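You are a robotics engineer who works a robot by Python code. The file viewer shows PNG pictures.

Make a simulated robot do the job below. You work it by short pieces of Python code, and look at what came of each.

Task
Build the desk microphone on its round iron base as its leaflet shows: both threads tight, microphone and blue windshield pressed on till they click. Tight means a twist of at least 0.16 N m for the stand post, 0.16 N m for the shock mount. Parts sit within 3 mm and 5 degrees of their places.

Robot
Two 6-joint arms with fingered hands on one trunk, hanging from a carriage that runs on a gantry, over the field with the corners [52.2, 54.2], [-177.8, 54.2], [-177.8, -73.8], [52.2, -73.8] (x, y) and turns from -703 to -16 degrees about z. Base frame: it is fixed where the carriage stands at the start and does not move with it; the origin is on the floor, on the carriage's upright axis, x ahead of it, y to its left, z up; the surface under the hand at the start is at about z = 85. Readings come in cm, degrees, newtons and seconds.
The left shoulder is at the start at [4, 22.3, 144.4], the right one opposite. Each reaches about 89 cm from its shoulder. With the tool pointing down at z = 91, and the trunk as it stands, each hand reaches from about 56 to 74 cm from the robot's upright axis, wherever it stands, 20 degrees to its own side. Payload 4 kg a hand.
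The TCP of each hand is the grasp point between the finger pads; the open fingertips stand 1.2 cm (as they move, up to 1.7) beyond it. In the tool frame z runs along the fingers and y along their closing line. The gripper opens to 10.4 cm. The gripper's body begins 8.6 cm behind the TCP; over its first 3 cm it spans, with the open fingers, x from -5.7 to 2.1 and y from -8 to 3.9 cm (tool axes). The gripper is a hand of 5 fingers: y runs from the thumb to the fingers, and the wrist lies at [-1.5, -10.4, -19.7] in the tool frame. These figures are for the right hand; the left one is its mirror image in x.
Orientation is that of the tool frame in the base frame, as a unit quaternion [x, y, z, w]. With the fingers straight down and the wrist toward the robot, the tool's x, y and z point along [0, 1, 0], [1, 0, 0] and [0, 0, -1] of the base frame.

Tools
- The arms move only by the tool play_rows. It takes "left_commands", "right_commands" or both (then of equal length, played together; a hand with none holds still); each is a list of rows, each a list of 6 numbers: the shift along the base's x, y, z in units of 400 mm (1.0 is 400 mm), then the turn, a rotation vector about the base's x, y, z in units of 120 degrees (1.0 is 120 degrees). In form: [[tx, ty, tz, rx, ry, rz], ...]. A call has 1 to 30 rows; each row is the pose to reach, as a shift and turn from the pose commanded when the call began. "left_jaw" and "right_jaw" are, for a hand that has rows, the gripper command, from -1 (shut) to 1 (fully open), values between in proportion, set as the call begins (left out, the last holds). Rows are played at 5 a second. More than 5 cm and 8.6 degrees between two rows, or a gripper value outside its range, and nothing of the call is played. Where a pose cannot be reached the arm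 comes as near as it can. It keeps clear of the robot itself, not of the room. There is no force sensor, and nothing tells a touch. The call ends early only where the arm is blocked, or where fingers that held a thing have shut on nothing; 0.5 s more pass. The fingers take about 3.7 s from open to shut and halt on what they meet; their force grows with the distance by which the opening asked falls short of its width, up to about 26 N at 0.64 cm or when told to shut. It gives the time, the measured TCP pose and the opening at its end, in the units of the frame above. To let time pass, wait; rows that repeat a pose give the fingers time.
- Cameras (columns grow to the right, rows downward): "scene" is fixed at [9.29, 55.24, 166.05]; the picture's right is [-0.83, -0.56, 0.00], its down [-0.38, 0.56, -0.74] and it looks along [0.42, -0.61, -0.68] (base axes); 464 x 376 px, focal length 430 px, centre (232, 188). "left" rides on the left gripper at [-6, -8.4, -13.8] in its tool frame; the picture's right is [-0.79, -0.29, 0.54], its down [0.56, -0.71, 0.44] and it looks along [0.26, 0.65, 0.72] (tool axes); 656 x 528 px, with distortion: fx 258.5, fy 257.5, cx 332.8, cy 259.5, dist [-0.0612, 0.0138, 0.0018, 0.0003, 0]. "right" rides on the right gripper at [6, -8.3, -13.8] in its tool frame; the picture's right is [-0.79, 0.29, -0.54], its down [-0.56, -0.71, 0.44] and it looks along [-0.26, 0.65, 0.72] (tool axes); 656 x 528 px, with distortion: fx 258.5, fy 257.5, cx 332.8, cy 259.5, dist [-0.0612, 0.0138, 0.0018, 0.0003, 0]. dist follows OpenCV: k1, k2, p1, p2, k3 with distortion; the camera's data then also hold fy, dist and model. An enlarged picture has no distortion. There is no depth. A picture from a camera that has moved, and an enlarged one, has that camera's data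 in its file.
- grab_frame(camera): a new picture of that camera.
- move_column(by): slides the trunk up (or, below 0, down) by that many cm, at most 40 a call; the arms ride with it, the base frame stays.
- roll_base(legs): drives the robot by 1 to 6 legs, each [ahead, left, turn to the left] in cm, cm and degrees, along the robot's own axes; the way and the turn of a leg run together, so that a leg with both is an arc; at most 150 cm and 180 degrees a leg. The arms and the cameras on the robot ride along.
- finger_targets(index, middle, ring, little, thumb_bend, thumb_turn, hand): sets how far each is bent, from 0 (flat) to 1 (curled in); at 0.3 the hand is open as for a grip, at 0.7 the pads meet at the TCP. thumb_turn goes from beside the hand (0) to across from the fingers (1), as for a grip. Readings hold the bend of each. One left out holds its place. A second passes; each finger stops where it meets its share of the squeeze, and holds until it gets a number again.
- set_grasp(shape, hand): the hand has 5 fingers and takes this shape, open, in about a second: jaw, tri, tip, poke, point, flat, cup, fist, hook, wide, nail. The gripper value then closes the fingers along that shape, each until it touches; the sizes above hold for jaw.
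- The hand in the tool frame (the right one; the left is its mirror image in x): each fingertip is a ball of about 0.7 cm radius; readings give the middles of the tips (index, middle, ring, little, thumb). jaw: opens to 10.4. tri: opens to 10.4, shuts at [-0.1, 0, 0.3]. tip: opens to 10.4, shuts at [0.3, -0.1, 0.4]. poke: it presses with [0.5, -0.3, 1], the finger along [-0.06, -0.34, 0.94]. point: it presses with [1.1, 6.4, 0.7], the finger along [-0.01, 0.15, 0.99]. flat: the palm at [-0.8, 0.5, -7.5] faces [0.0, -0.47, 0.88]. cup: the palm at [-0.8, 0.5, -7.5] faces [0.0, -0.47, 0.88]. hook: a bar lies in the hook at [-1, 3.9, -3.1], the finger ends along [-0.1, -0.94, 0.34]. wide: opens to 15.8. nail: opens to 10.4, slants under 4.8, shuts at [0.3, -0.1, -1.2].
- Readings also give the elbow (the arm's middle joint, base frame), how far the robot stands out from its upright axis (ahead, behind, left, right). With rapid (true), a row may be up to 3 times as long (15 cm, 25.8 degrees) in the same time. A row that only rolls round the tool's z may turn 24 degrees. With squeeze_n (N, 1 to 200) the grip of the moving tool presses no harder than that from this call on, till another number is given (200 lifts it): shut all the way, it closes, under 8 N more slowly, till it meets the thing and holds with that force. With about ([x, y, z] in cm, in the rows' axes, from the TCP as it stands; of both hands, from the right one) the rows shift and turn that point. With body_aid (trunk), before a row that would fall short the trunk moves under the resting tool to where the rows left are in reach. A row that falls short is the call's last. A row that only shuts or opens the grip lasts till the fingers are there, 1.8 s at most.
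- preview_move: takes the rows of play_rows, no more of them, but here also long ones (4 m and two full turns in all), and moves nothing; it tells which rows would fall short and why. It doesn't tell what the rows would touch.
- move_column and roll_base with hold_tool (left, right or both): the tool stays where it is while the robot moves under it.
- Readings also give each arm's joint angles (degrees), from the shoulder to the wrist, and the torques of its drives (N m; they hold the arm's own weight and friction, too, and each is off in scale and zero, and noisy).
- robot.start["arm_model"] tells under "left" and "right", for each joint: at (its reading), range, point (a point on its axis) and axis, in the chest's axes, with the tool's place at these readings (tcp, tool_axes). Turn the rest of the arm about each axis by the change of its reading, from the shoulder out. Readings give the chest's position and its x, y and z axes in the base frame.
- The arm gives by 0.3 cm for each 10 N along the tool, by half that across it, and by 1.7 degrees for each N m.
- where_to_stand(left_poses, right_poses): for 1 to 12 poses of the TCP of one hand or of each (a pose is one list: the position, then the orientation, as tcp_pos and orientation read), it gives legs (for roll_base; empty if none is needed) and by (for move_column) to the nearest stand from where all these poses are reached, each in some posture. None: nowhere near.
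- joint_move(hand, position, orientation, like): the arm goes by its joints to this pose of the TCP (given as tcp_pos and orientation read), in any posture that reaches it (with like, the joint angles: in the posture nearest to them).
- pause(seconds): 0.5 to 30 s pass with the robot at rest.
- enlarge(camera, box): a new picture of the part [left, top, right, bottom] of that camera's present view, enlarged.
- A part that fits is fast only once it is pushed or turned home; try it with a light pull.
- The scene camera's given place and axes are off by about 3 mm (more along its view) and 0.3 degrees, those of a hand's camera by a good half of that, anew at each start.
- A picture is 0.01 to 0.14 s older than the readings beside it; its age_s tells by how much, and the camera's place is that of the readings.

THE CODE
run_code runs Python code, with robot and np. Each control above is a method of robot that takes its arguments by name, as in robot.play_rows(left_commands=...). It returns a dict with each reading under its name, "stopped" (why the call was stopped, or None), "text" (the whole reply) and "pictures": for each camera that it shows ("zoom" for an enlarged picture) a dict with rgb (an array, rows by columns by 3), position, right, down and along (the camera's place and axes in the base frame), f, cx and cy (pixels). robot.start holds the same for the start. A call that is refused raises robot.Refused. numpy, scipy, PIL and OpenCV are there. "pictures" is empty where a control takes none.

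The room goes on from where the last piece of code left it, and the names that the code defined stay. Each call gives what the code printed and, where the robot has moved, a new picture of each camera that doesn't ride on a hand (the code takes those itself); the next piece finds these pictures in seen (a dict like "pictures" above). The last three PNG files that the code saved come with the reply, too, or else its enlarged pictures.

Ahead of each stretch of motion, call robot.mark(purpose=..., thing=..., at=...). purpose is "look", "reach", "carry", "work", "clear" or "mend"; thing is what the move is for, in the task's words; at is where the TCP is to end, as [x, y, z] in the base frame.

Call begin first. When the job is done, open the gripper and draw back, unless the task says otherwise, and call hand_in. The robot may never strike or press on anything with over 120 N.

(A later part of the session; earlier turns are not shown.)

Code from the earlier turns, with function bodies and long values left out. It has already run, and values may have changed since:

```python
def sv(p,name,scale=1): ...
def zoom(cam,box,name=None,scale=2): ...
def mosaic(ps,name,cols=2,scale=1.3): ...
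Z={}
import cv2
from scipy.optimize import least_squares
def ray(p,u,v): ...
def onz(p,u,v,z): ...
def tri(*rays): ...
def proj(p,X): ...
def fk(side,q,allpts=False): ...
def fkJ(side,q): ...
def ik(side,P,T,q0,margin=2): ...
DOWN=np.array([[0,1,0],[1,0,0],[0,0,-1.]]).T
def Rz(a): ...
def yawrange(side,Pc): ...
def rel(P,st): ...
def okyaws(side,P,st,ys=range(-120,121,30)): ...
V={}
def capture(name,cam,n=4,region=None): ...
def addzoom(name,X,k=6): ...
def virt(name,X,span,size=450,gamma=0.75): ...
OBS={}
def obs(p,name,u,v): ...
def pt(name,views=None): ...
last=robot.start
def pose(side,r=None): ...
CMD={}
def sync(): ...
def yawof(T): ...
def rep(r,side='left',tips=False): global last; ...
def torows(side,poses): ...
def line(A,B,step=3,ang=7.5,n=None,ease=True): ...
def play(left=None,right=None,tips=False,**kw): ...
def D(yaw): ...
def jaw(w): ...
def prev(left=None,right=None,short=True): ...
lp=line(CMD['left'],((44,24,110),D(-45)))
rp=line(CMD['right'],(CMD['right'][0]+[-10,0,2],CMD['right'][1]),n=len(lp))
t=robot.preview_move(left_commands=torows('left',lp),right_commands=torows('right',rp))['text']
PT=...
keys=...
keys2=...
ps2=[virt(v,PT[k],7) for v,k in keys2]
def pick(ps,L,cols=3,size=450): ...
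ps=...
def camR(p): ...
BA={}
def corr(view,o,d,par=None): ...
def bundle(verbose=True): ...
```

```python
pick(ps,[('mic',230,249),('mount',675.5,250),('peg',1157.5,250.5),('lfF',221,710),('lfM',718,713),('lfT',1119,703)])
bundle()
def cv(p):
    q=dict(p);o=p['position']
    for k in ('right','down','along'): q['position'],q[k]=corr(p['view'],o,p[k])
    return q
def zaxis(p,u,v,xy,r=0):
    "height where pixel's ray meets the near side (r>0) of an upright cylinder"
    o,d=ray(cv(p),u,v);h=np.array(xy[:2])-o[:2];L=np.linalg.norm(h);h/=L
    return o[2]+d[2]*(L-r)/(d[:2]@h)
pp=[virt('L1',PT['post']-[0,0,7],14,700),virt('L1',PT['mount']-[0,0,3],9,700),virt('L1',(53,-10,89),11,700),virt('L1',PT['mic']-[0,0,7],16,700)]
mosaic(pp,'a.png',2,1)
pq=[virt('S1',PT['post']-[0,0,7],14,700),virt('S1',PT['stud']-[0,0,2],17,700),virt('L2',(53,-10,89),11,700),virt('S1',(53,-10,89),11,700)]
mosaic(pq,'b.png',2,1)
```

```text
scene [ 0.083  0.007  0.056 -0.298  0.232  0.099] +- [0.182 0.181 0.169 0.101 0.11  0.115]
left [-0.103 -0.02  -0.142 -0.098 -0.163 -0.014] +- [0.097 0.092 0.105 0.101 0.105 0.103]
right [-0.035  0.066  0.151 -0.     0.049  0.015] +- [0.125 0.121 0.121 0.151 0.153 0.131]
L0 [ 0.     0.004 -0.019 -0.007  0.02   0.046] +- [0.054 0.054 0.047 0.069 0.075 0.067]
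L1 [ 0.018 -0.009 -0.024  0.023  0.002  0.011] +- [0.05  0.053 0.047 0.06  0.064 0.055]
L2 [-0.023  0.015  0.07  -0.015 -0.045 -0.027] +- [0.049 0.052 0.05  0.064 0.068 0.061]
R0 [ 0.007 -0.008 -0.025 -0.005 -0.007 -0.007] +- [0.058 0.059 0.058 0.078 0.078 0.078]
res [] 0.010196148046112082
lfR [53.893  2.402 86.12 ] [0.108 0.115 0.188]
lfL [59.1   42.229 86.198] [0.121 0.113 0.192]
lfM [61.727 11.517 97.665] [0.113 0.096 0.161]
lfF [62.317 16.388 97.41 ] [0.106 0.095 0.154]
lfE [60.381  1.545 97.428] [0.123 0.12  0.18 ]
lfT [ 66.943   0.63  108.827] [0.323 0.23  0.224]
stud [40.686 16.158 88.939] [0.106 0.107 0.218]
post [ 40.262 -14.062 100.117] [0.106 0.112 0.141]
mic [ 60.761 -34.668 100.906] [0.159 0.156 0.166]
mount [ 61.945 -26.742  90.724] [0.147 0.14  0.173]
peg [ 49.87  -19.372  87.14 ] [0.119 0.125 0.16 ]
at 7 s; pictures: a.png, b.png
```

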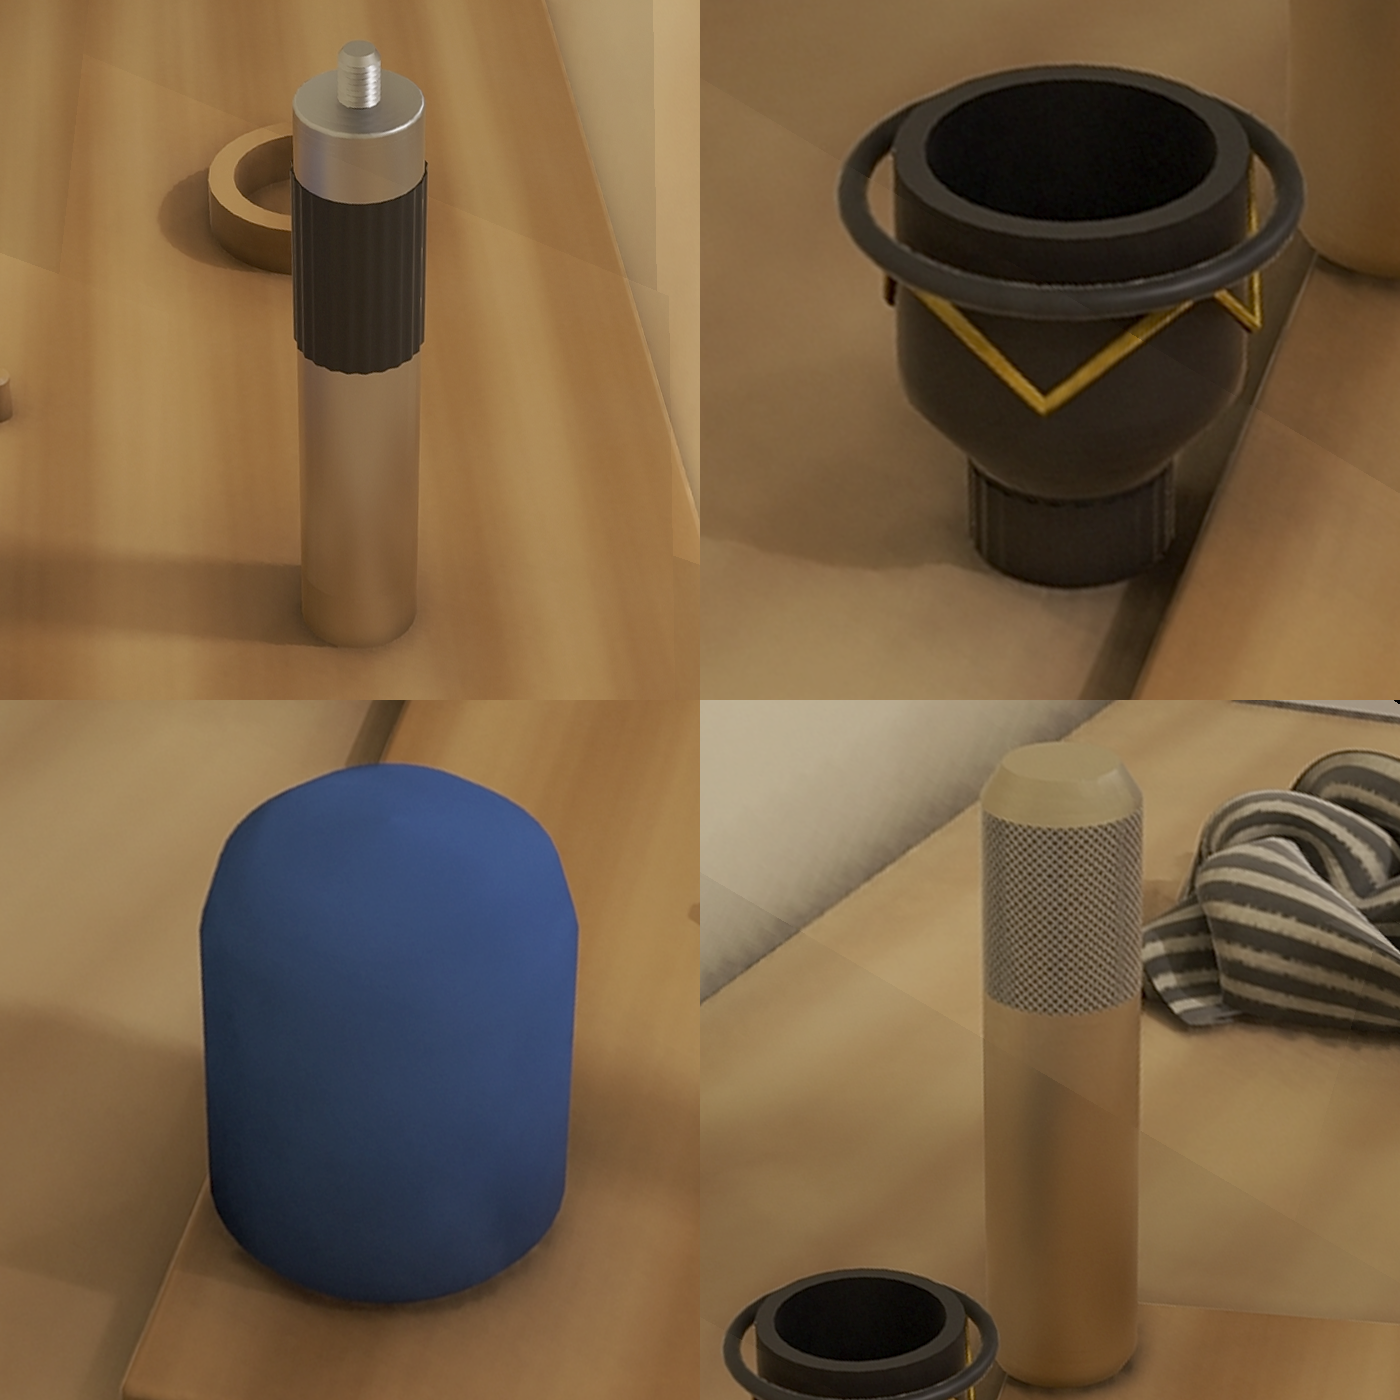

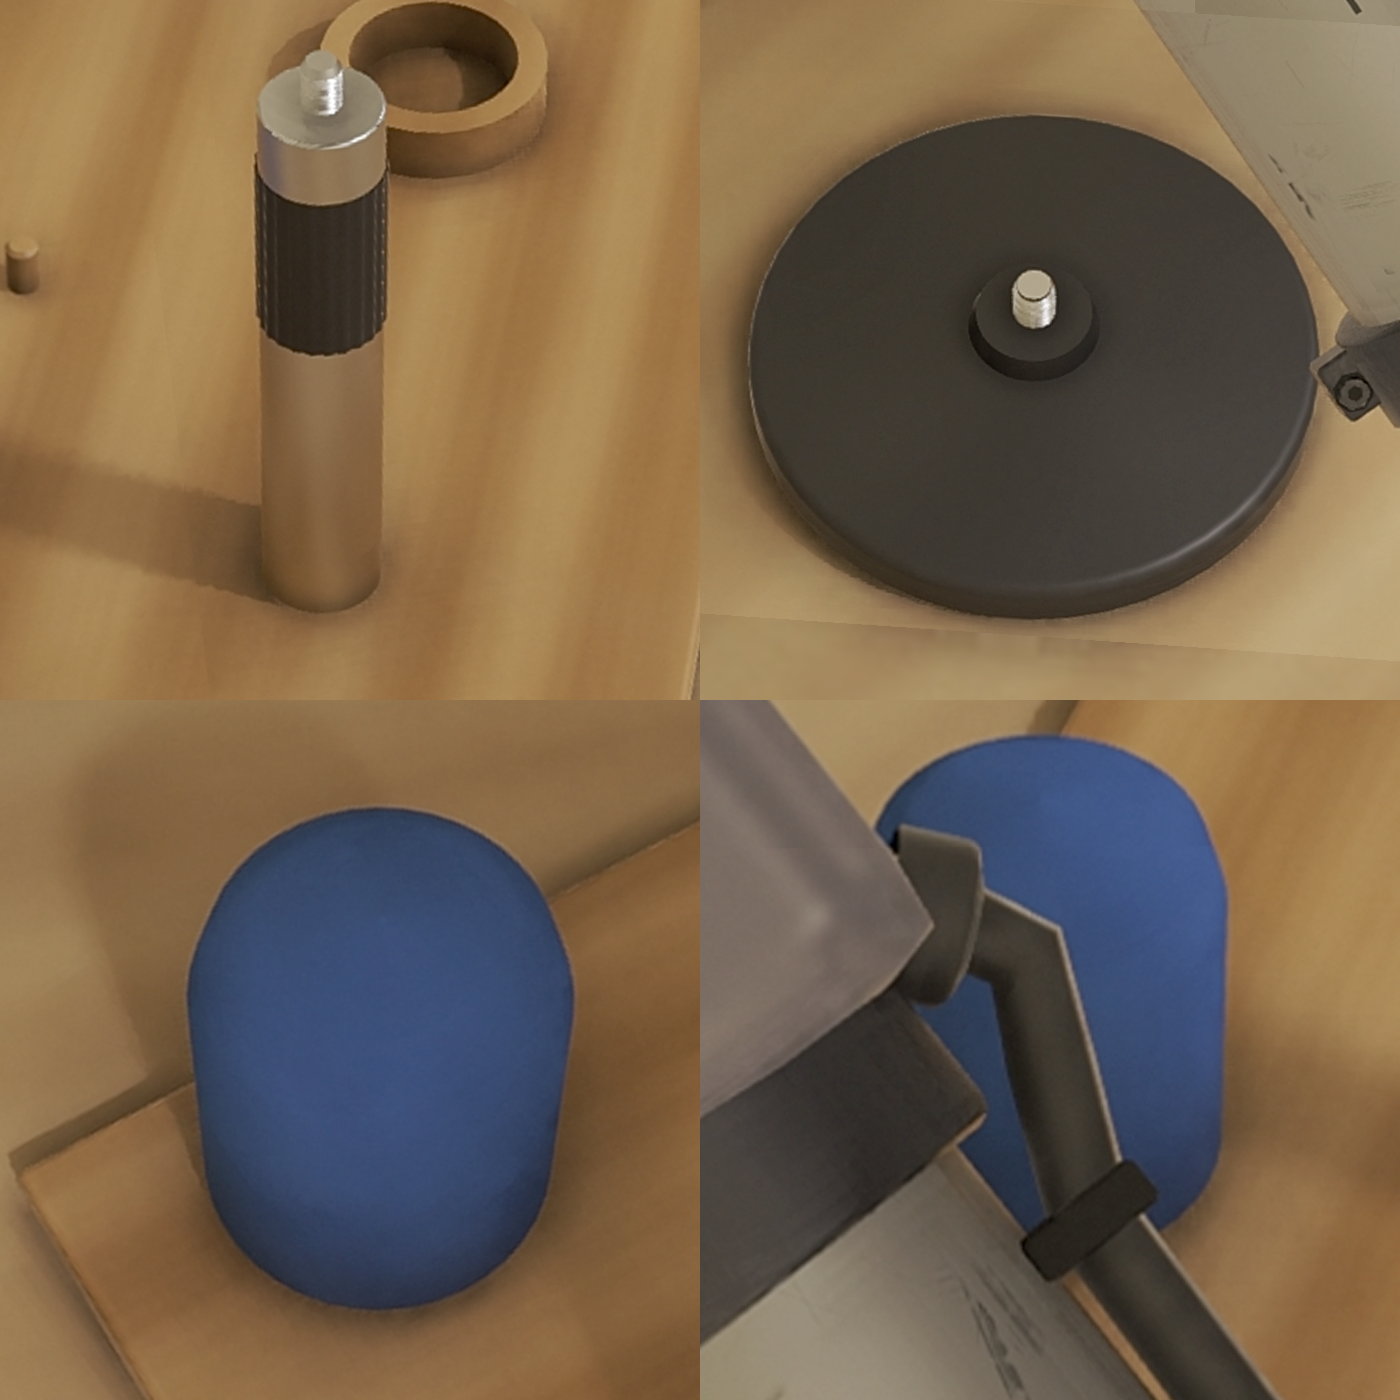

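```python
def wid(p,u0,u1,X): 
    q=cv(p);return (u1-u0)/p['f']*((np.array(X)-q['position'])@q['along'])
P=PT['post']
print('post d',wid(pp[0],293,424,P-[0,0,1.1]),'knurl',wid(pp[0],291,428,P-[0,0,2.6]),'low',wid(pp[0],302,416,P-[0,0,14]),'stud',wid(pp[0],338,381,P-[0,0,.5]))
print('shoulder',zaxis(pp[0],359,102,P),'knurl',zaxis(pp[0],359,204,P,1.2),zaxis(pp[0],359,375,P,1.27),'bottom',zaxis(pp[0],359,647,P,1.2),zaxis(pq[0],321,612,P,1.2))
P=PT['stud']
print('stud d',wid(pq[1],1012,1056,P),'boss',wid(pq[1],976,1092,P),'base',wid(pq[1],750,1318,P-[0,0,3]),'boss z',zaxis(pq[1],334,361,P,1.38),zaxis(pq[1],334,329,P,.5),'boss foot',zaxis(pq[1],334,381,P,1.6),'table',zaxis(pq[1],334,618,P,7))
P=PT['mount']
print('mount ring',wid(pp[1],838,1305,P),'out',wid(pp[1],893,1252,P),'in',wid(pp[1],925,1218,P),'nut',wid(pp[1],968,1174,P-[0,0,5]))
print('ring z',zaxis(pp[1],372,191,P),'cup low',zaxis(pp[1],372,365,P),'nut top',zaxis(pp[1],372,501,P,1.3),'bottom',zaxis(pp[1],372,588,P,1.33),'floor',zaxis(ps[1],225,243,P,-1.85))
P=PT['mic']
print('mic d',wid(pp[3],981,1143,P-[0,0,1]),'cone end',zaxis(pp[3],362,128,P,1.8),'mesh end',zaxis(pp[3],362,316,P,1.8),'bottom',zaxis(pp[3],362,688,P,1.6))
def axis2(a,b):
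    (o1,d1),(o2,d2)=a,b;t=np.linalg.solve(np.array([d1[:2],-d2[:2]]).T,o2[:2]-o1[:2]);return o1[:2]+t[0]*d1[:2]
W=axis2(ray(cv(pp[2]),388.5,350),ray(cv(pq[2]),380.5,350));print('ws',W,wid(pp[2],204,573,np.r_[W,89]),'bottom',zaxis(pp[2],388,603,W,2.85),'shoulder',zaxis(pp[2],388,228,W),'apex',zaxis(dict(Z['r_ws'],view='R0'),145/1.5,213/1.5,W))
```

```text
post d 2.4396342788146064 knurl 2.6010358557838997 low 2.478436250001589 stud 0.7945609717971419
shoulder 98.96640128825385 knurl 97.4881356916835 93.48978220900673 bottom 86.02766017278086 85.99511221177329
stud d 1.0486160513845013 boss 2.764533226377321 base 13.911155968092991 boss z 87.71865949138595 87.75950377637409 boss foot 87.16364302633878 table 85.22940189391802
mount ring 5.878258647353928 out 4.518832664668222 in 3.688072341915847 nut 2.6924540912108914
ring z 90.14022177916945 cup low 87.5562048787771 nut top 86.31113515889913 bottom 84.9885578179861 floor 87.96802980573776
mic d 3.580218901951266 cone end 100.0443451824832 mesh end 95.60780357278958 bottom 85.96467307146894
ws [ 52.684 -10.23 ] 5.816057034395329 bottom 86.23854688637651 shoulder 91.48087407056542 apex 93.57559938493138
at 7 s; pictures: none, as the robot has not moved
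```

```python
PT['ws']=np.r_[W,93.5]
def spline(pts,yaws,step=2.0,ang=7.5,slow_end=True,T=None):
    "smooth path through pts with yaw per point, eased at both ends"
    from scipy.interpolate import PchipInterpolator as PC
    pts=np.array(pts,float);yaws=np.array(yaws,float)
    seg=np.maximum(np.linalg.norm(np.diff(pts,axis=0),axis=1)/step,np.abs(np.diff(yaws))/ang)
    s=np.r_[0,np.cumsum(seg)];f=PC(s,np.c_[pts,yaws])
    ss=np.linspace(0,s[-1],600);F=f(ss)
    c=np.r_[0,np.cumsum(np.maximum(np.linalg.norm(np.diff(F[:,:3],axis=0),axis=1)/step,np.abs(np.diff(F[:,3]))/ang))]
    n=max(3,int(np.ceil(c[-1]+1.5)));w=np.ones(n);w[0]=.5;w[-1]=.3;w[-2]=.7
    k=np.cumsum(w)/w.sum()*c[-1];G=f(np.interp(k,c,ss))
    return [(g[:3],Rz(g[3])@(DOWN if T is None else T)) for g in G]
off=np.array([0.1,0.1,0])
G=np.r_[PT['post'][:2],96.6]-D(-45)@off
robot.mark(purpose='reach',thing='stand post',at=G.tolist())
lp=spline([CMD['left'][0],G+[0,0,6.5],G],[-45.2,-45,-45],step=2.0)
def go(lp,tips=False,**kw):
    t=robot.preview_move(left_commands=torows('left',lp))['text']
    if 'fall short' in t: print('NOT PLAYED',t);raise RuntimeError('short')
    return play(lp,tips=tips,**kw)
go(lp,left_jaw=jaw(5.2),tips=True)
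capture('L3','left');addzoom('L3',PT['post']);sv(V['L3']['p'],'a.png',1.5)
capture('S2','scene',6,[0,0,0,0]);addzoom('S2',PT['post']-[0,0,2])
keys=[('L3','post'),('L3','mic'),('L3','mount'),('L3','peg'),('L3','lfF')]
ps=[virt(v,PT[k],7) for v,k in keys]+[virt('S2',PT['post']-[0,0,2],12)];mosaic(ps,'b.png',3,1)
```

```text
t 9.0 stop None left [ 40.12 -14.09  96.63] yaw -45.2 z [ 0.     0.004 -1.   ] w 5.13 q [-7.4, -7.8, 0.0, 108.6, 19.3, -75.9, -48.5] tq [6.8, -4.06, -0.45, 6.98, -0.29, 0.63, -0.29] chest [0.05, -29.93, 150.35]
   tips [[-0.79, 3.33, 0.32], [0.97, 3.33, 0.4], [2.55, -0.71, -5.47], [4.25, -0.98, -6.15], [0.04, -3.42, 0.28]] bend [0.5, 0.5, 0.95, 0.96, 0.51, 1.0]
at 9 s; pictures: scene, a.png, b.png
```

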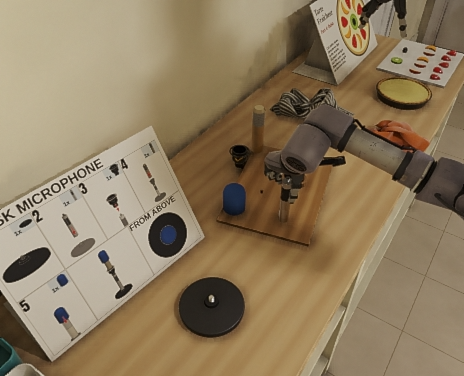

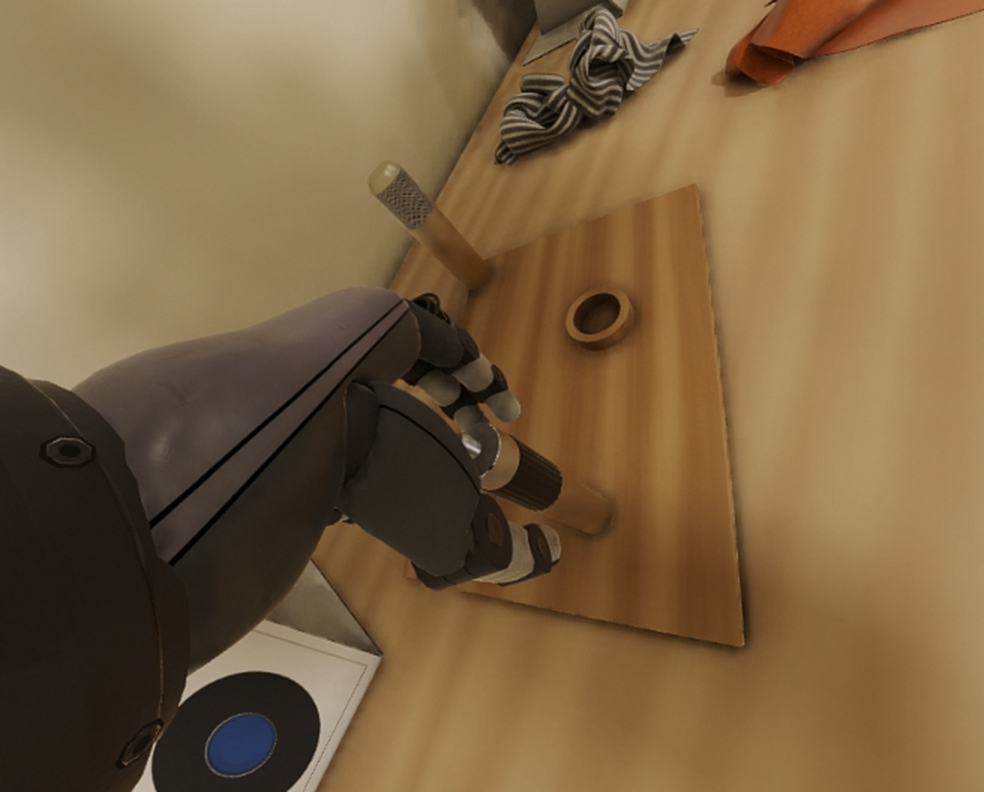

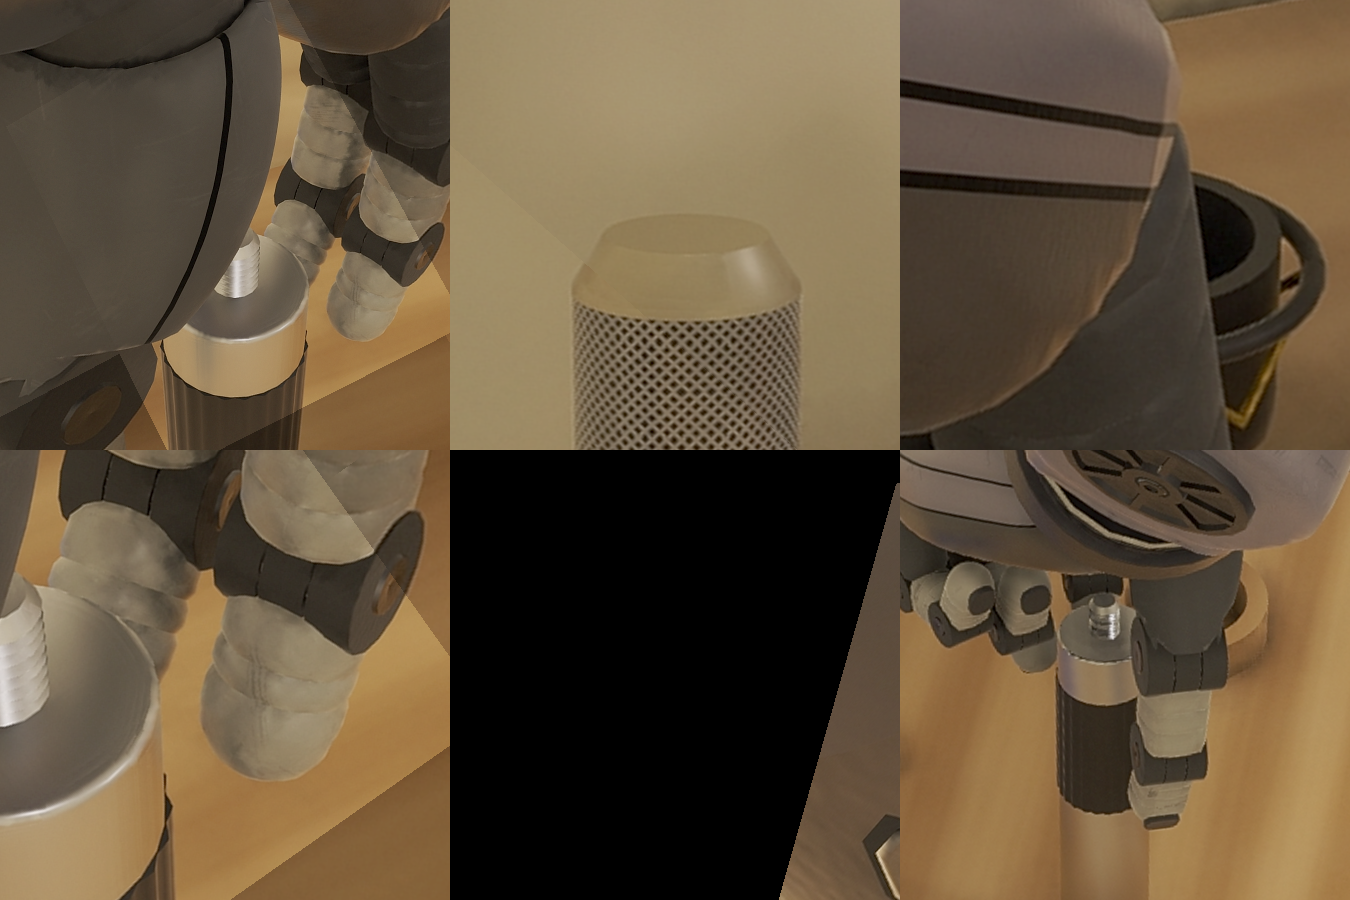

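```python
pick(ps,[('mic',687,234),('post',239.5,240.5)])
bundle()
def tool(view):
    "tool pose that belongs to a hand-camera view"
    return V[view]['tool']
V['L3']['tool']=pose('left')
Pt,Tt=pose('left');print('post in tool',Tt.T@(PT['post']-Pt), Tt.T@(onz(cv(ps[0]),235,283,PT['post'][2]-1.15)-Pt))
def overlay(p,pts=(),circles=(),col=(0,255,0)):
    q=cv(p);im=p['rgb'].copy()
    for X in pts:
        u=proj(q,X)[0]-.5;cv2.circle(im,(int(u[0]*16),int(u[1]*16)),32,(255,0,0),-1,cv2.LINE_AA,4)
    a=np.linspace(0,2*np.pi,48,endpoint=False)
    for C,r in circles:
        for u in proj(q,np.array(C)+r*np.c_[np.cos(a),np.sin(a),0*a])-.5: cv2.circle(im,(int(u[0]*16),int(u[1]*16)),12,col,-1,cv2.LINE_AA,4)
    return dict(p,rgb=im)
tips=[Pt+Tt@np.array(t) for t in last['left_fingertips']]
P=PT['post'];cs=[(P-[0,0,1.15],1.22),(P-[0,0,14.15],1.22)]
mosaic([overlay(virt('L3',P-[0,0,4],9,650),tips,cs),overlay(virt('S2',P-[0,0,4],10,650),tips,cs)],'a.png',2,1)
```

```text
scene [ 0.081  0.012 -0.01  -0.301  0.259  0.145] +- [0.179 0.178 0.157 0.098 0.106 0.106]
left [-0.116 -0.023 -0.161 -0.098 -0.113  0.037] +- [0.095 0.089 0.104 0.1   0.1   0.091]
right [-0.056  0.094  0.164 -0.016  0.053 -0.027] +- [0.12  0.116 0.119 0.149 0.152 0.126]
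L0 [-0.    -0.002 -0.028 -0.006  0.016  0.035] +- [0.054 0.053 0.046 0.069 0.075 0.066]
L1 [ 0.007  0.005 -0.036 -0.005 -0.024  0.008] +- [0.049 0.052 0.046 0.056 0.061 0.053]
L2 [-0.048 -0.021  0.082 -0.021 -0.026  0.003] +- [0.044 0.045 0.047 0.062 0.064 0.054]
L3 [ 0.04   0.027  0.011  0.044  0.017 -0.03 ] +- [0.049 0.048 0.051 0.075 0.074 0.068]
R0 [ 0.004 -0.008 -0.03  -0.013 -0.002 -0.003] +- [0.058 0.058 0.058 0.077 0.077 0.077]
res [] 0.01158780128360478
lfR [53.856  2.394 86.121] [0.104 0.11  0.177]
lfL [59.113 42.232 86.187] [0.119 0.106 0.182]
lfM [61.713 11.5   97.656] [0.111 0.094 0.154]
lfF [62.303 16.372 97.408] [0.103 0.093 0.146]
lfE [60.35   1.525 97.426] [0.119 0.118 0.171]
lfT [ 66.917   0.605 108.829] [0.313 0.225 0.216]
stud [40.664 16.161 88.921] [0.104 0.103 0.211]
post [ 40.225 -14.142 100.049] [0.101 0.096 0.129]
mic [ 60.672 -34.662 100.933] [0.145 0.136 0.15 ]
mount [ 61.88  -26.768  90.726] [0.135 0.127 0.156]
peg [ 49.822 -19.408  87.117] [0.112 0.115 0.144]
post in tool [ 0.05   0.101 -3.42 ] [ 0.159  0.168 -2.269]
at 9 s; pictures: a.png
```

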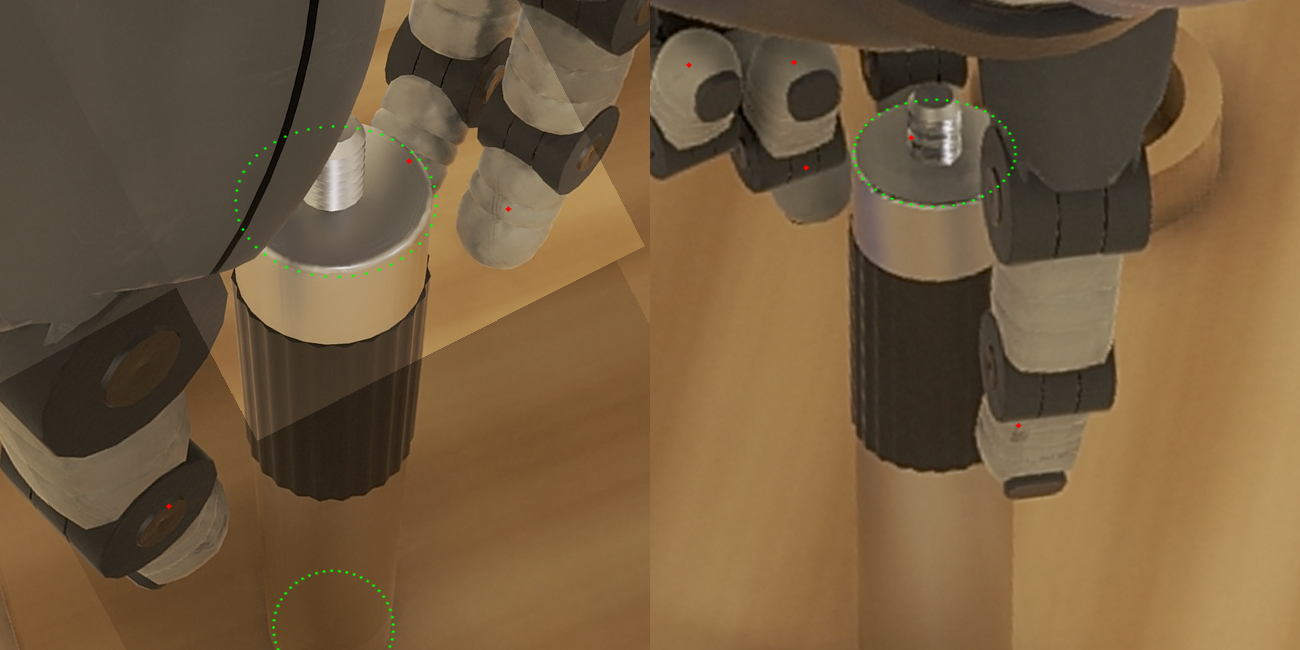

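```python
play([CMD['left']],left_jaw=-1,squeeze_n=18,tips=True)
nv=[10]
def snap(Xs,full=False,k=4,ks=6):
    "left + scene views, sharp around the points Xs"
    nv[0]+=1;l='L%d'%nv[0];s='S%d'%nv[0]
    capture(l,'left',4,None if full else [-9,-9,-8,-8]);capture(s,'scene',6,[-9,-9,-8,-8])
    V[l]['tool']=pose('left');V[l]['cmd']=CMD['left'];V[l]['read']=dict((a,b) for a,b in last.items() if a!='pictures')
    for X in Xs: addzoom(l,X,k);addzoom(s,X,ks)
    return l,s
def wtips():
    Pt,Tt=pose('left');return [Pt+Tt@np.array(t) for t in last['left_fingertips']]
P=PT['post'];l,s=snap([P-[0,0,12],P-[0,0,4]])
cs=[(P-[0,0,1.15],1.2),(P-[0,0,14.1],1.2)]
mosaic([overlay(virt(l,P-[0,0,6],10,650),wtips(),cs),overlay(virt(s,P-[0,0,7],14,650),wtips(),cs)],'a.png',2,1)
```

```text
t 11.3 stop None left [ 40.14 -14.09  96.63] yaw -45.1 z [ 0.003  0.003 -1.   ] w 1.59 q [-7.4, -7.8, 0.0, 108.6, 19.3, -75.8, -48.5] tq [7.96, -4.07, -0.53, 7.63, -0.39, 0.42, -0.26] chest [0.05, -29.93, 150.35]
   tips [[-0.76, 1.66, 0.41], [1.04, 1.44, 0.41], [2.66, -0.67, -6.09], [4.22, -1.03, -6.72], [-0.01, -1.65, 0.29]] bend [0.64, 0.64, 0.99, 1.0, 0.63, 1.0]
at 11 s; pictures: scene, a.png
```

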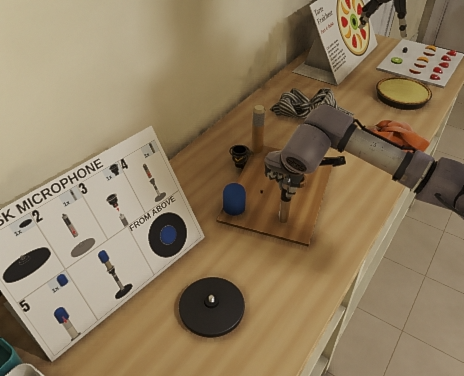

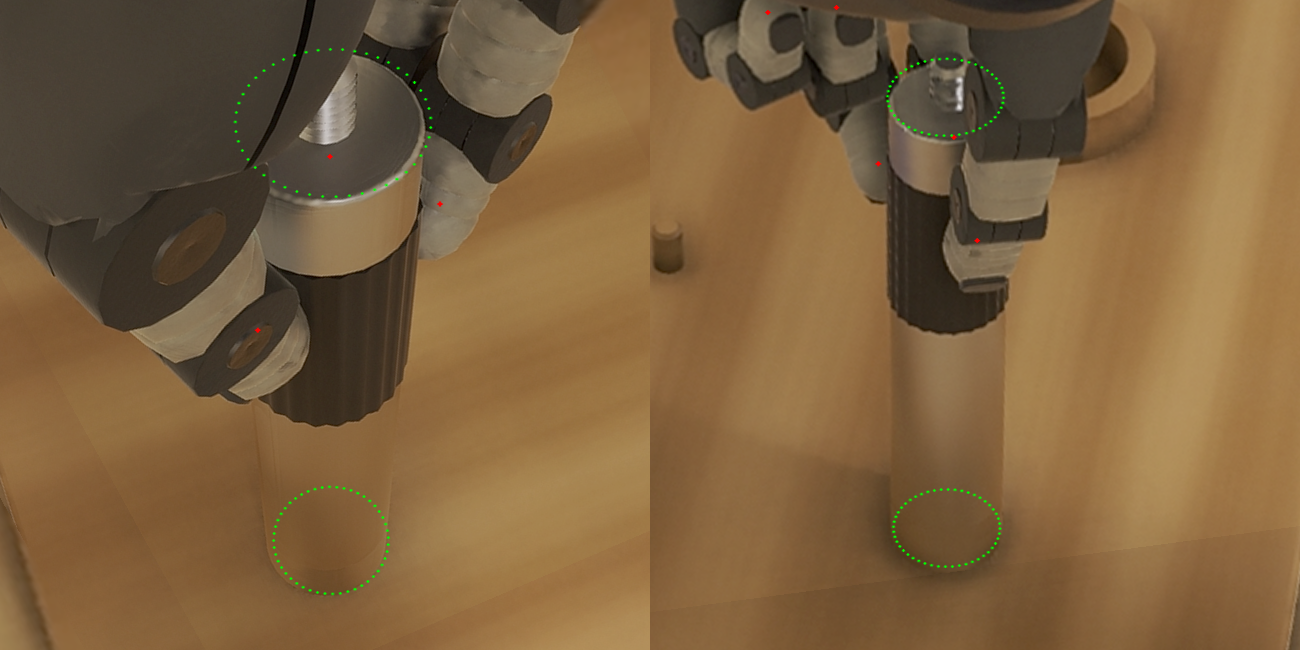

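```python
Y0=80
H=np.r_[PT['stud'][:2],102.8]-D(Y0)@np.array([0.15,0.05,0])
robot.mark(purpose='carry',thing='stand post',at=[float(H[0]),float(H[1]),99.2])
G=CMD['left'][0]
lp=[(G+[0,0,z],D(-45)) for z in (0.4,1.2,2.2)]+spline([G+[0,0,2.2],G+[0,1,5.5],(40.4,2,104),H],[-45,-43,15,Y0],step=2.2,ang=7.0)
print(len(lp))
go(lp,tips=True)
S=PT['stud'];l,s=snap([S+[0,0,2],S+[0,0,10]],full=True)
sv(V[l]['p'],'b.png',1.5)
Pt,Tt=pose('left');cs=[(Pt+Tt@[.15,.05,-2.3],1.2),(Pt+Tt@[.15,.05,10.7],1.2),(S,.4),(S-[0,0,1.2],1.4)]
ps=[virt(l,S+[0,0,4],10,650),virt(s,S+[0,0,6],13,650)]
mosaic([overlay(p,wtips(),cs) for p in ps],'a.png',2,1)
```

```text
24
t 16.6 stop None left [ 40.93  16.04 102.73] yaw 80.0 z [ 0.002 -0.002 -1.   ] w 1.53 q [-0.2, 15.5, 0.0, 98.9, -20.9, -92.1, 79.0] tq [9.44, 4.55, -0.64, 6.79, -1.79, 0.32, -0.36] chest [0.04, -29.94, 150.35]
   tips [[-0.73, 1.5, 0.34], [0.93, 1.36, 0.41], [2.68, -0.45, -6.61], [4.26, -0.68, -7.01], [-0.05, -1.7, 0.26]] bend [0.64, 0.65, 1.0, 1.0, 0.63, 1.0]
at 17 s; pictures: scene, b.png, a.png
```

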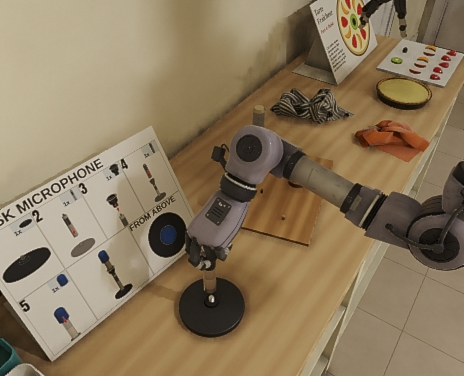

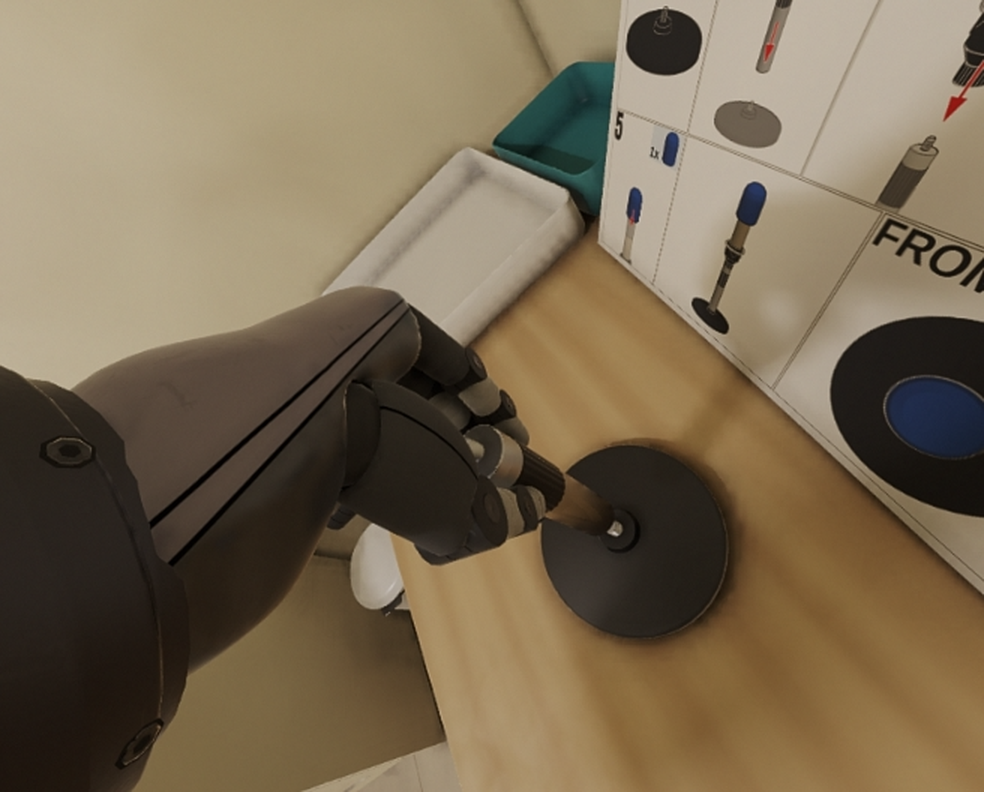

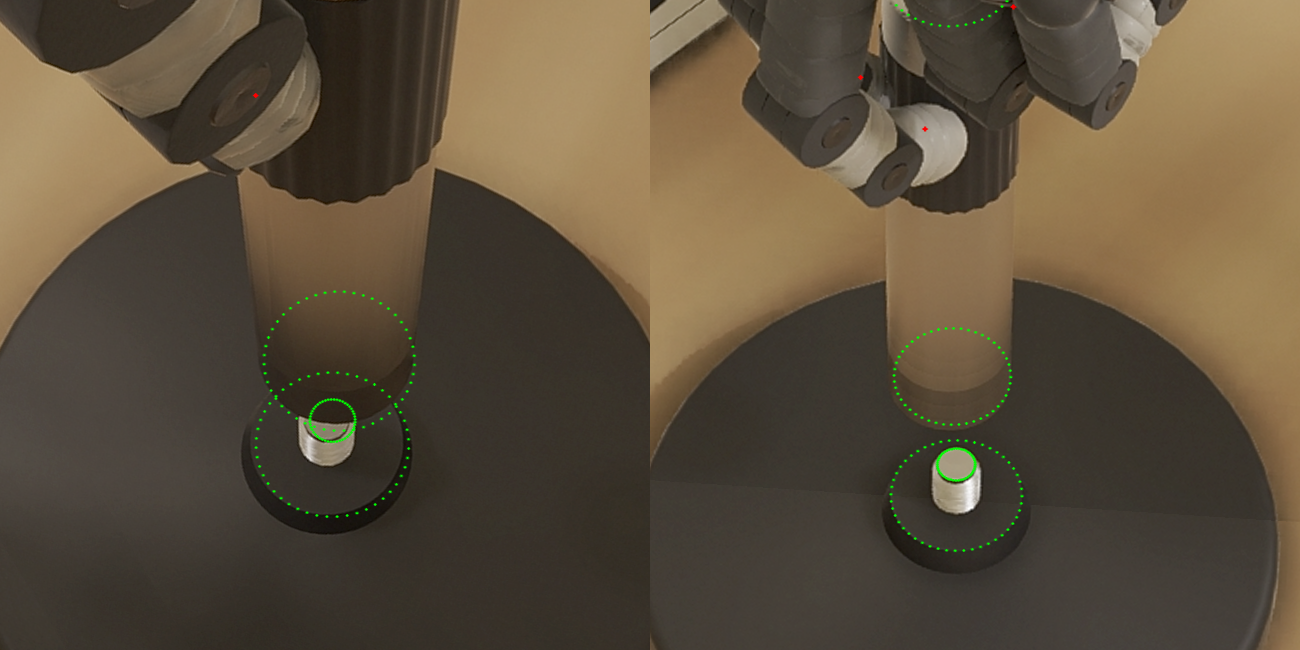

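```python
print(l,s)
addzoom(l,S+[0,0,1],6)
ps=[virt(l,PT['lfL'],7),virt(l,PT['lfF'],7),virt(l,PT['lfM'],7),virt(l,S+[0,0,1.5],4.5,gamma=.55),virt(s,S+[0,0,1.5],5.5,gamma=.55),virt(l,Pt+[0,0,2.3],4.5)]
mosaic(ps,'a.png',3,1)
```

```text
L12 S12
at 17 s; pictures: a.png
```

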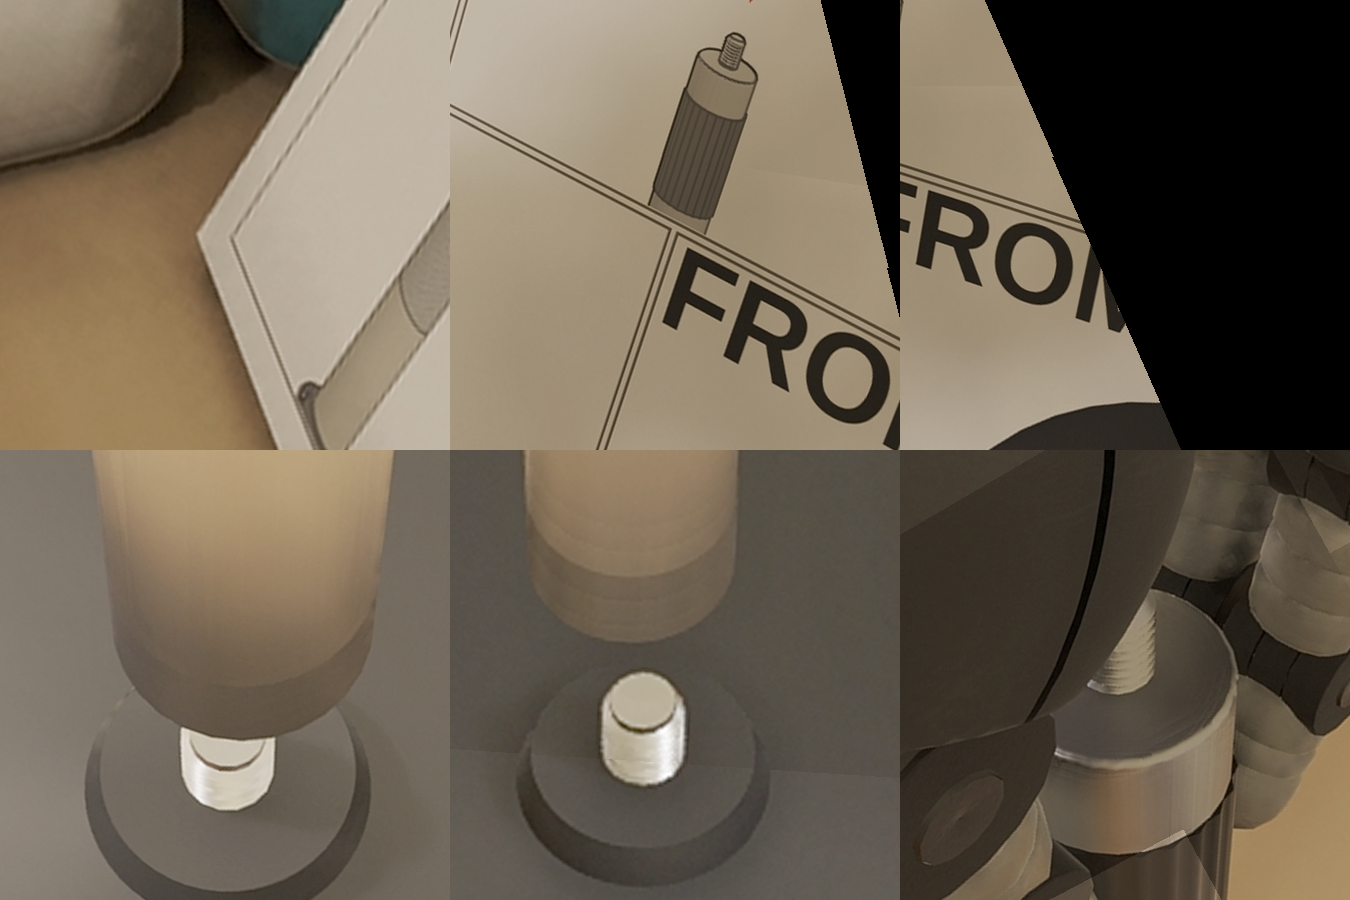

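```python
pick(ps,[('lfL',231,237),('lfF',677,232),('stud',227.5,731.5),('stud',644,700),('pb',243,623),('pb',633,559)])
bundle()
o,d=ray(cv(ps[5]),220,226)
# top centre: 13.0 from the bottom centre
ts=np.linspace(10,20,2001);X=o+ts[:,None]*d;top=X[np.argmin(np.abs(np.linalg.norm(X-PT['pb'],axis=1)-13.0))]
print('top',top,'tilt deg',np.degrees((top-PT['pb'])[:2]/13),'pb-stud',PT['pb']-PT['stud'])
print('cmd',CMD['left'][0],'read',Pt,'pb in tool',Tt.T@(PT['pb']-Pt-BA[l][:3]),'top in tool',Tt.T@(top-Pt-BA[l][:3]))
```

```text
scene [ 0.057  0.03  -0.014 -0.284  0.293  0.125] +- [0.159 0.167 0.154 0.092 0.096 0.098]
left [-0.095 -0.024 -0.166 -0.056 -0.097  0.012] +- [0.078 0.065 0.092 0.083 0.091 0.082]
right [-0.041  0.108  0.152 -0.028  0.056 -0.045] +- [0.112 0.108 0.116 0.147 0.147 0.124]
L0 [-0.013  0.001 -0.035 -0.016  0.03   0.041] +- [0.046 0.045 0.043 0.06  0.071 0.061]
L1 [ 0.009  0.006 -0.046  0.001 -0.02   0.01 ] +- [0.049 0.05  0.042 0.055 0.061 0.051]
L12 [ 0.008  0.003  0.004  0.023 -0.015 -0.002] +- [0.055 0.055 0.047 0.072 0.076 0.066]
L2 [-0.047 -0.021  0.087 -0.013 -0.03  -0.   ] +- [0.043 0.044 0.046 0.06  0.064 0.053]
L3 [ 0.043  0.022  0.019  0.04   0.012 -0.035] +- [0.049 0.047 0.05  0.075 0.073 0.068]
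R0 [ 0.002 -0.011 -0.029 -0.017  0.    -0.002] +- [0.058 0.058 0.058 0.077 0.077 0.077]
res [] 0.010820657537033674
lfR [53.844  2.341 86.09 ] [0.068 0.073 0.171]
lfL [59.107 42.199 86.134] [0.085 0.087 0.165]
lfM [61.699 11.465 97.64 ] [0.078 0.06  0.147]
lfF [62.291 16.339 97.388] [0.068 0.059 0.138]
lfE [60.342  1.481 97.405] [0.092 0.088 0.166]
lfT [ 66.928   0.557 108.808] [0.296 0.211 0.209]
stud [40.62  16.147 88.968] [0.05  0.05  0.148]
post [ 40.199 -14.164 100.063] [0.065 0.063 0.127]
mic [ 60.64  -34.685 100.957] [0.113 0.109 0.145]
mount [ 61.847 -26.799  90.745] [0.101 0.097 0.152]
peg [ 49.793 -19.443  87.131] [0.076 0.083 0.141]
pb [40.755 16.182 92.003] [0.051 0.051 0.144]
top [ 40.758  16.132 105.004] tilt deg [ 0.013 -0.218] pb-stud [0.135 0.035 3.035]
cmd [ 40.803  16.086 102.8  ] read [ 40.93  16.04 102.73] pb in tool [ 0.228  0.125 10.731] top in tool [ 0.188  0.053 -2.271]
at 17 s; pictures: none, as the robot has not moved
```

```python
S=PT['stud'].copy();pbz0=PT['pb'][2]-CMD['left'][0][2]   # bottom z minus commanded tcp z
for k in [k for k in OBS if k[1]=='pb']: del OBS[k]
C0=CMD['left'][0].copy();C1=C0+[-.135,-.035,0]
lp=[(C1-[0,0,z],D(Y0)) for z in (0.5,1.3,2.0,2.5,2.85,3.1,3.3)]
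play(lp,tips=True)
def look_post(zs=None):
    l,s=snap([S+[0,0,5]],k=3)
    Pt,Tt=pose('left');zb=CMD['left'][0][2]+pbz0 if zs is None else zs
    cs=[(np.r_[S[:2],zb],1.22),(np.r_[S[:2],zb+7.5],1.3),(np.r_[S[:2],zb+13],1.2),(S-[0,0,1.2],1.4)]
    ps=[virt(l,S+[0,0,7],10,600),virt(s,S+[0,0,4],11,600)]
    return [overlay(p,(),cs) for p in ps]
o1=look_post();mosaic(o1,'a.png',2,1.1)
```

```text
t 18.4 stop None left [40.76 15.99 99.5 ] yaw 79.9 z [-0.    -0.002 -1.   ] w 1.53 q [-0.9, 14.0, 0.0, 93.9, -22.4, -86.8, 81.1] tq [9.32, 3.66, -0.51, 6.52, -1.89, 0.29, -0.23] chest [0.05, -29.94, 150.35]
   tips [[-0.73, 1.5, 0.34], [0.93, 1.36, 0.41], [2.68, -0.45, -6.61], [4.26, -0.68, -7.01], [-0.05, -1.7, 0.26]] bend [0.64, 0.65, 1.0, 1.0, 0.63, 1.0]
at 18 s; pictures: scene, a.png
```

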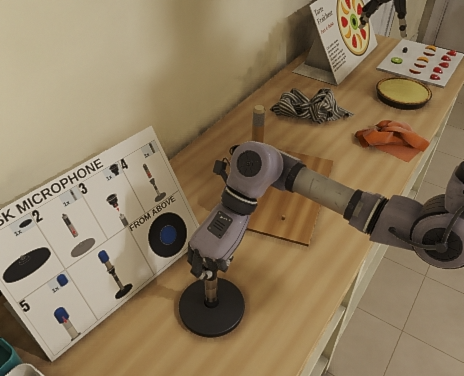

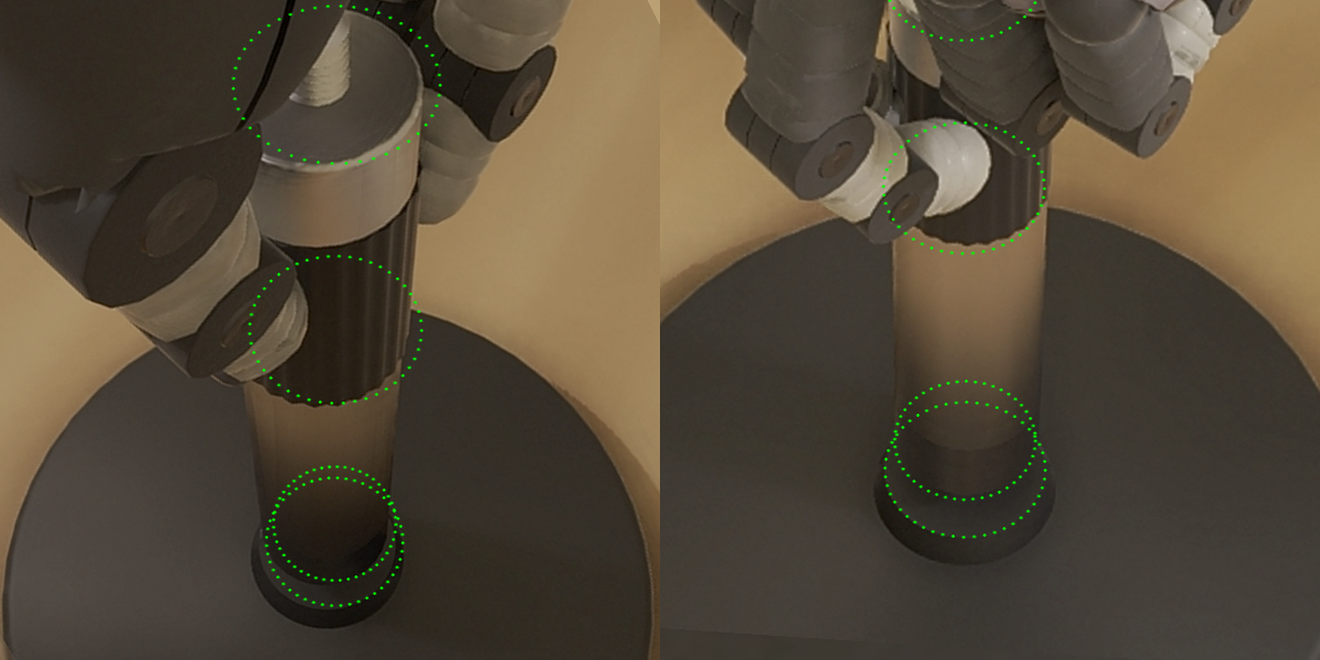

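```python
C=CMD['left'][0].copy()
play([(C-[0,0,z],D(Y0)) for z in (0.15,0.3,0.45)],tips=True)
def grid(p,xy,r,zs,dx=60):
    "height marks on the near side of a cylinder"
    q=cv(p);im=p['rgb'].copy();h=q['position'][:2]-np.array(xy[:2]);h/=np.linalg.norm(h)
    for z in zs:
        u=proj(q,np.r_[np.array(xy[:2])+h*r,z])[0]
        cv2.line(im,(int(u[0])+6,int(u[1])),(int(u[0])+dx,int(u[1])),(0,255,0),1)
        cv2.putText(im,'%.1f'%z,(int(u[0])+dx+2,int(u[1])+4),cv2.FONT_HERSHEY_SIMPLEX,.36,(0,255,0),1,cv2.LINE_AA)
    return dict(p,rgb=im)
def post_tiles(l,s):
    Pt=V[l]['tool'][0]
    return [grid(virt(s,S+[0,0,-.5],4.5,gamma=.5),S,1.22,np.arange(87.4,89.3,.4)),grid(virt(s,S+[0,0,6],4.5),S,1.3,np.arange(94.8,96.9,.4)),virt(l,Pt-[0,0,3],8,gamma=.6)]
l,s=snap([S+[0,0,5]],k=3)
mosaic(post_tiles('L13','S13')+post_tiles(l,s),'a.png',3,1)
```

```text
t 19.5 stop None left [40.75 16.05 99.04] yaw 80.0 z [ 0.002 -0.    -1.   ] w 1.49 q [-0.9, 13.8, 0.0, 93.0, -22.6, -86.0, 81.4] tq [9.53, 3.8, -0.52, 6.83, -1.56, 0.04, -0.31] chest [0.06, -29.92, 150.35]
   tips [[-0.62, 1.6, 0.38], [0.93, 1.53, 0.37], [2.68, -0.45, -6.61], [4.26, -0.68, -7.01], [-0.01, -1.78, 0.23]] bend [0.63, 0.64, 1.0, 1.0, 0.63, 1.0]
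at 19 s; pictures: scene, a.png
```

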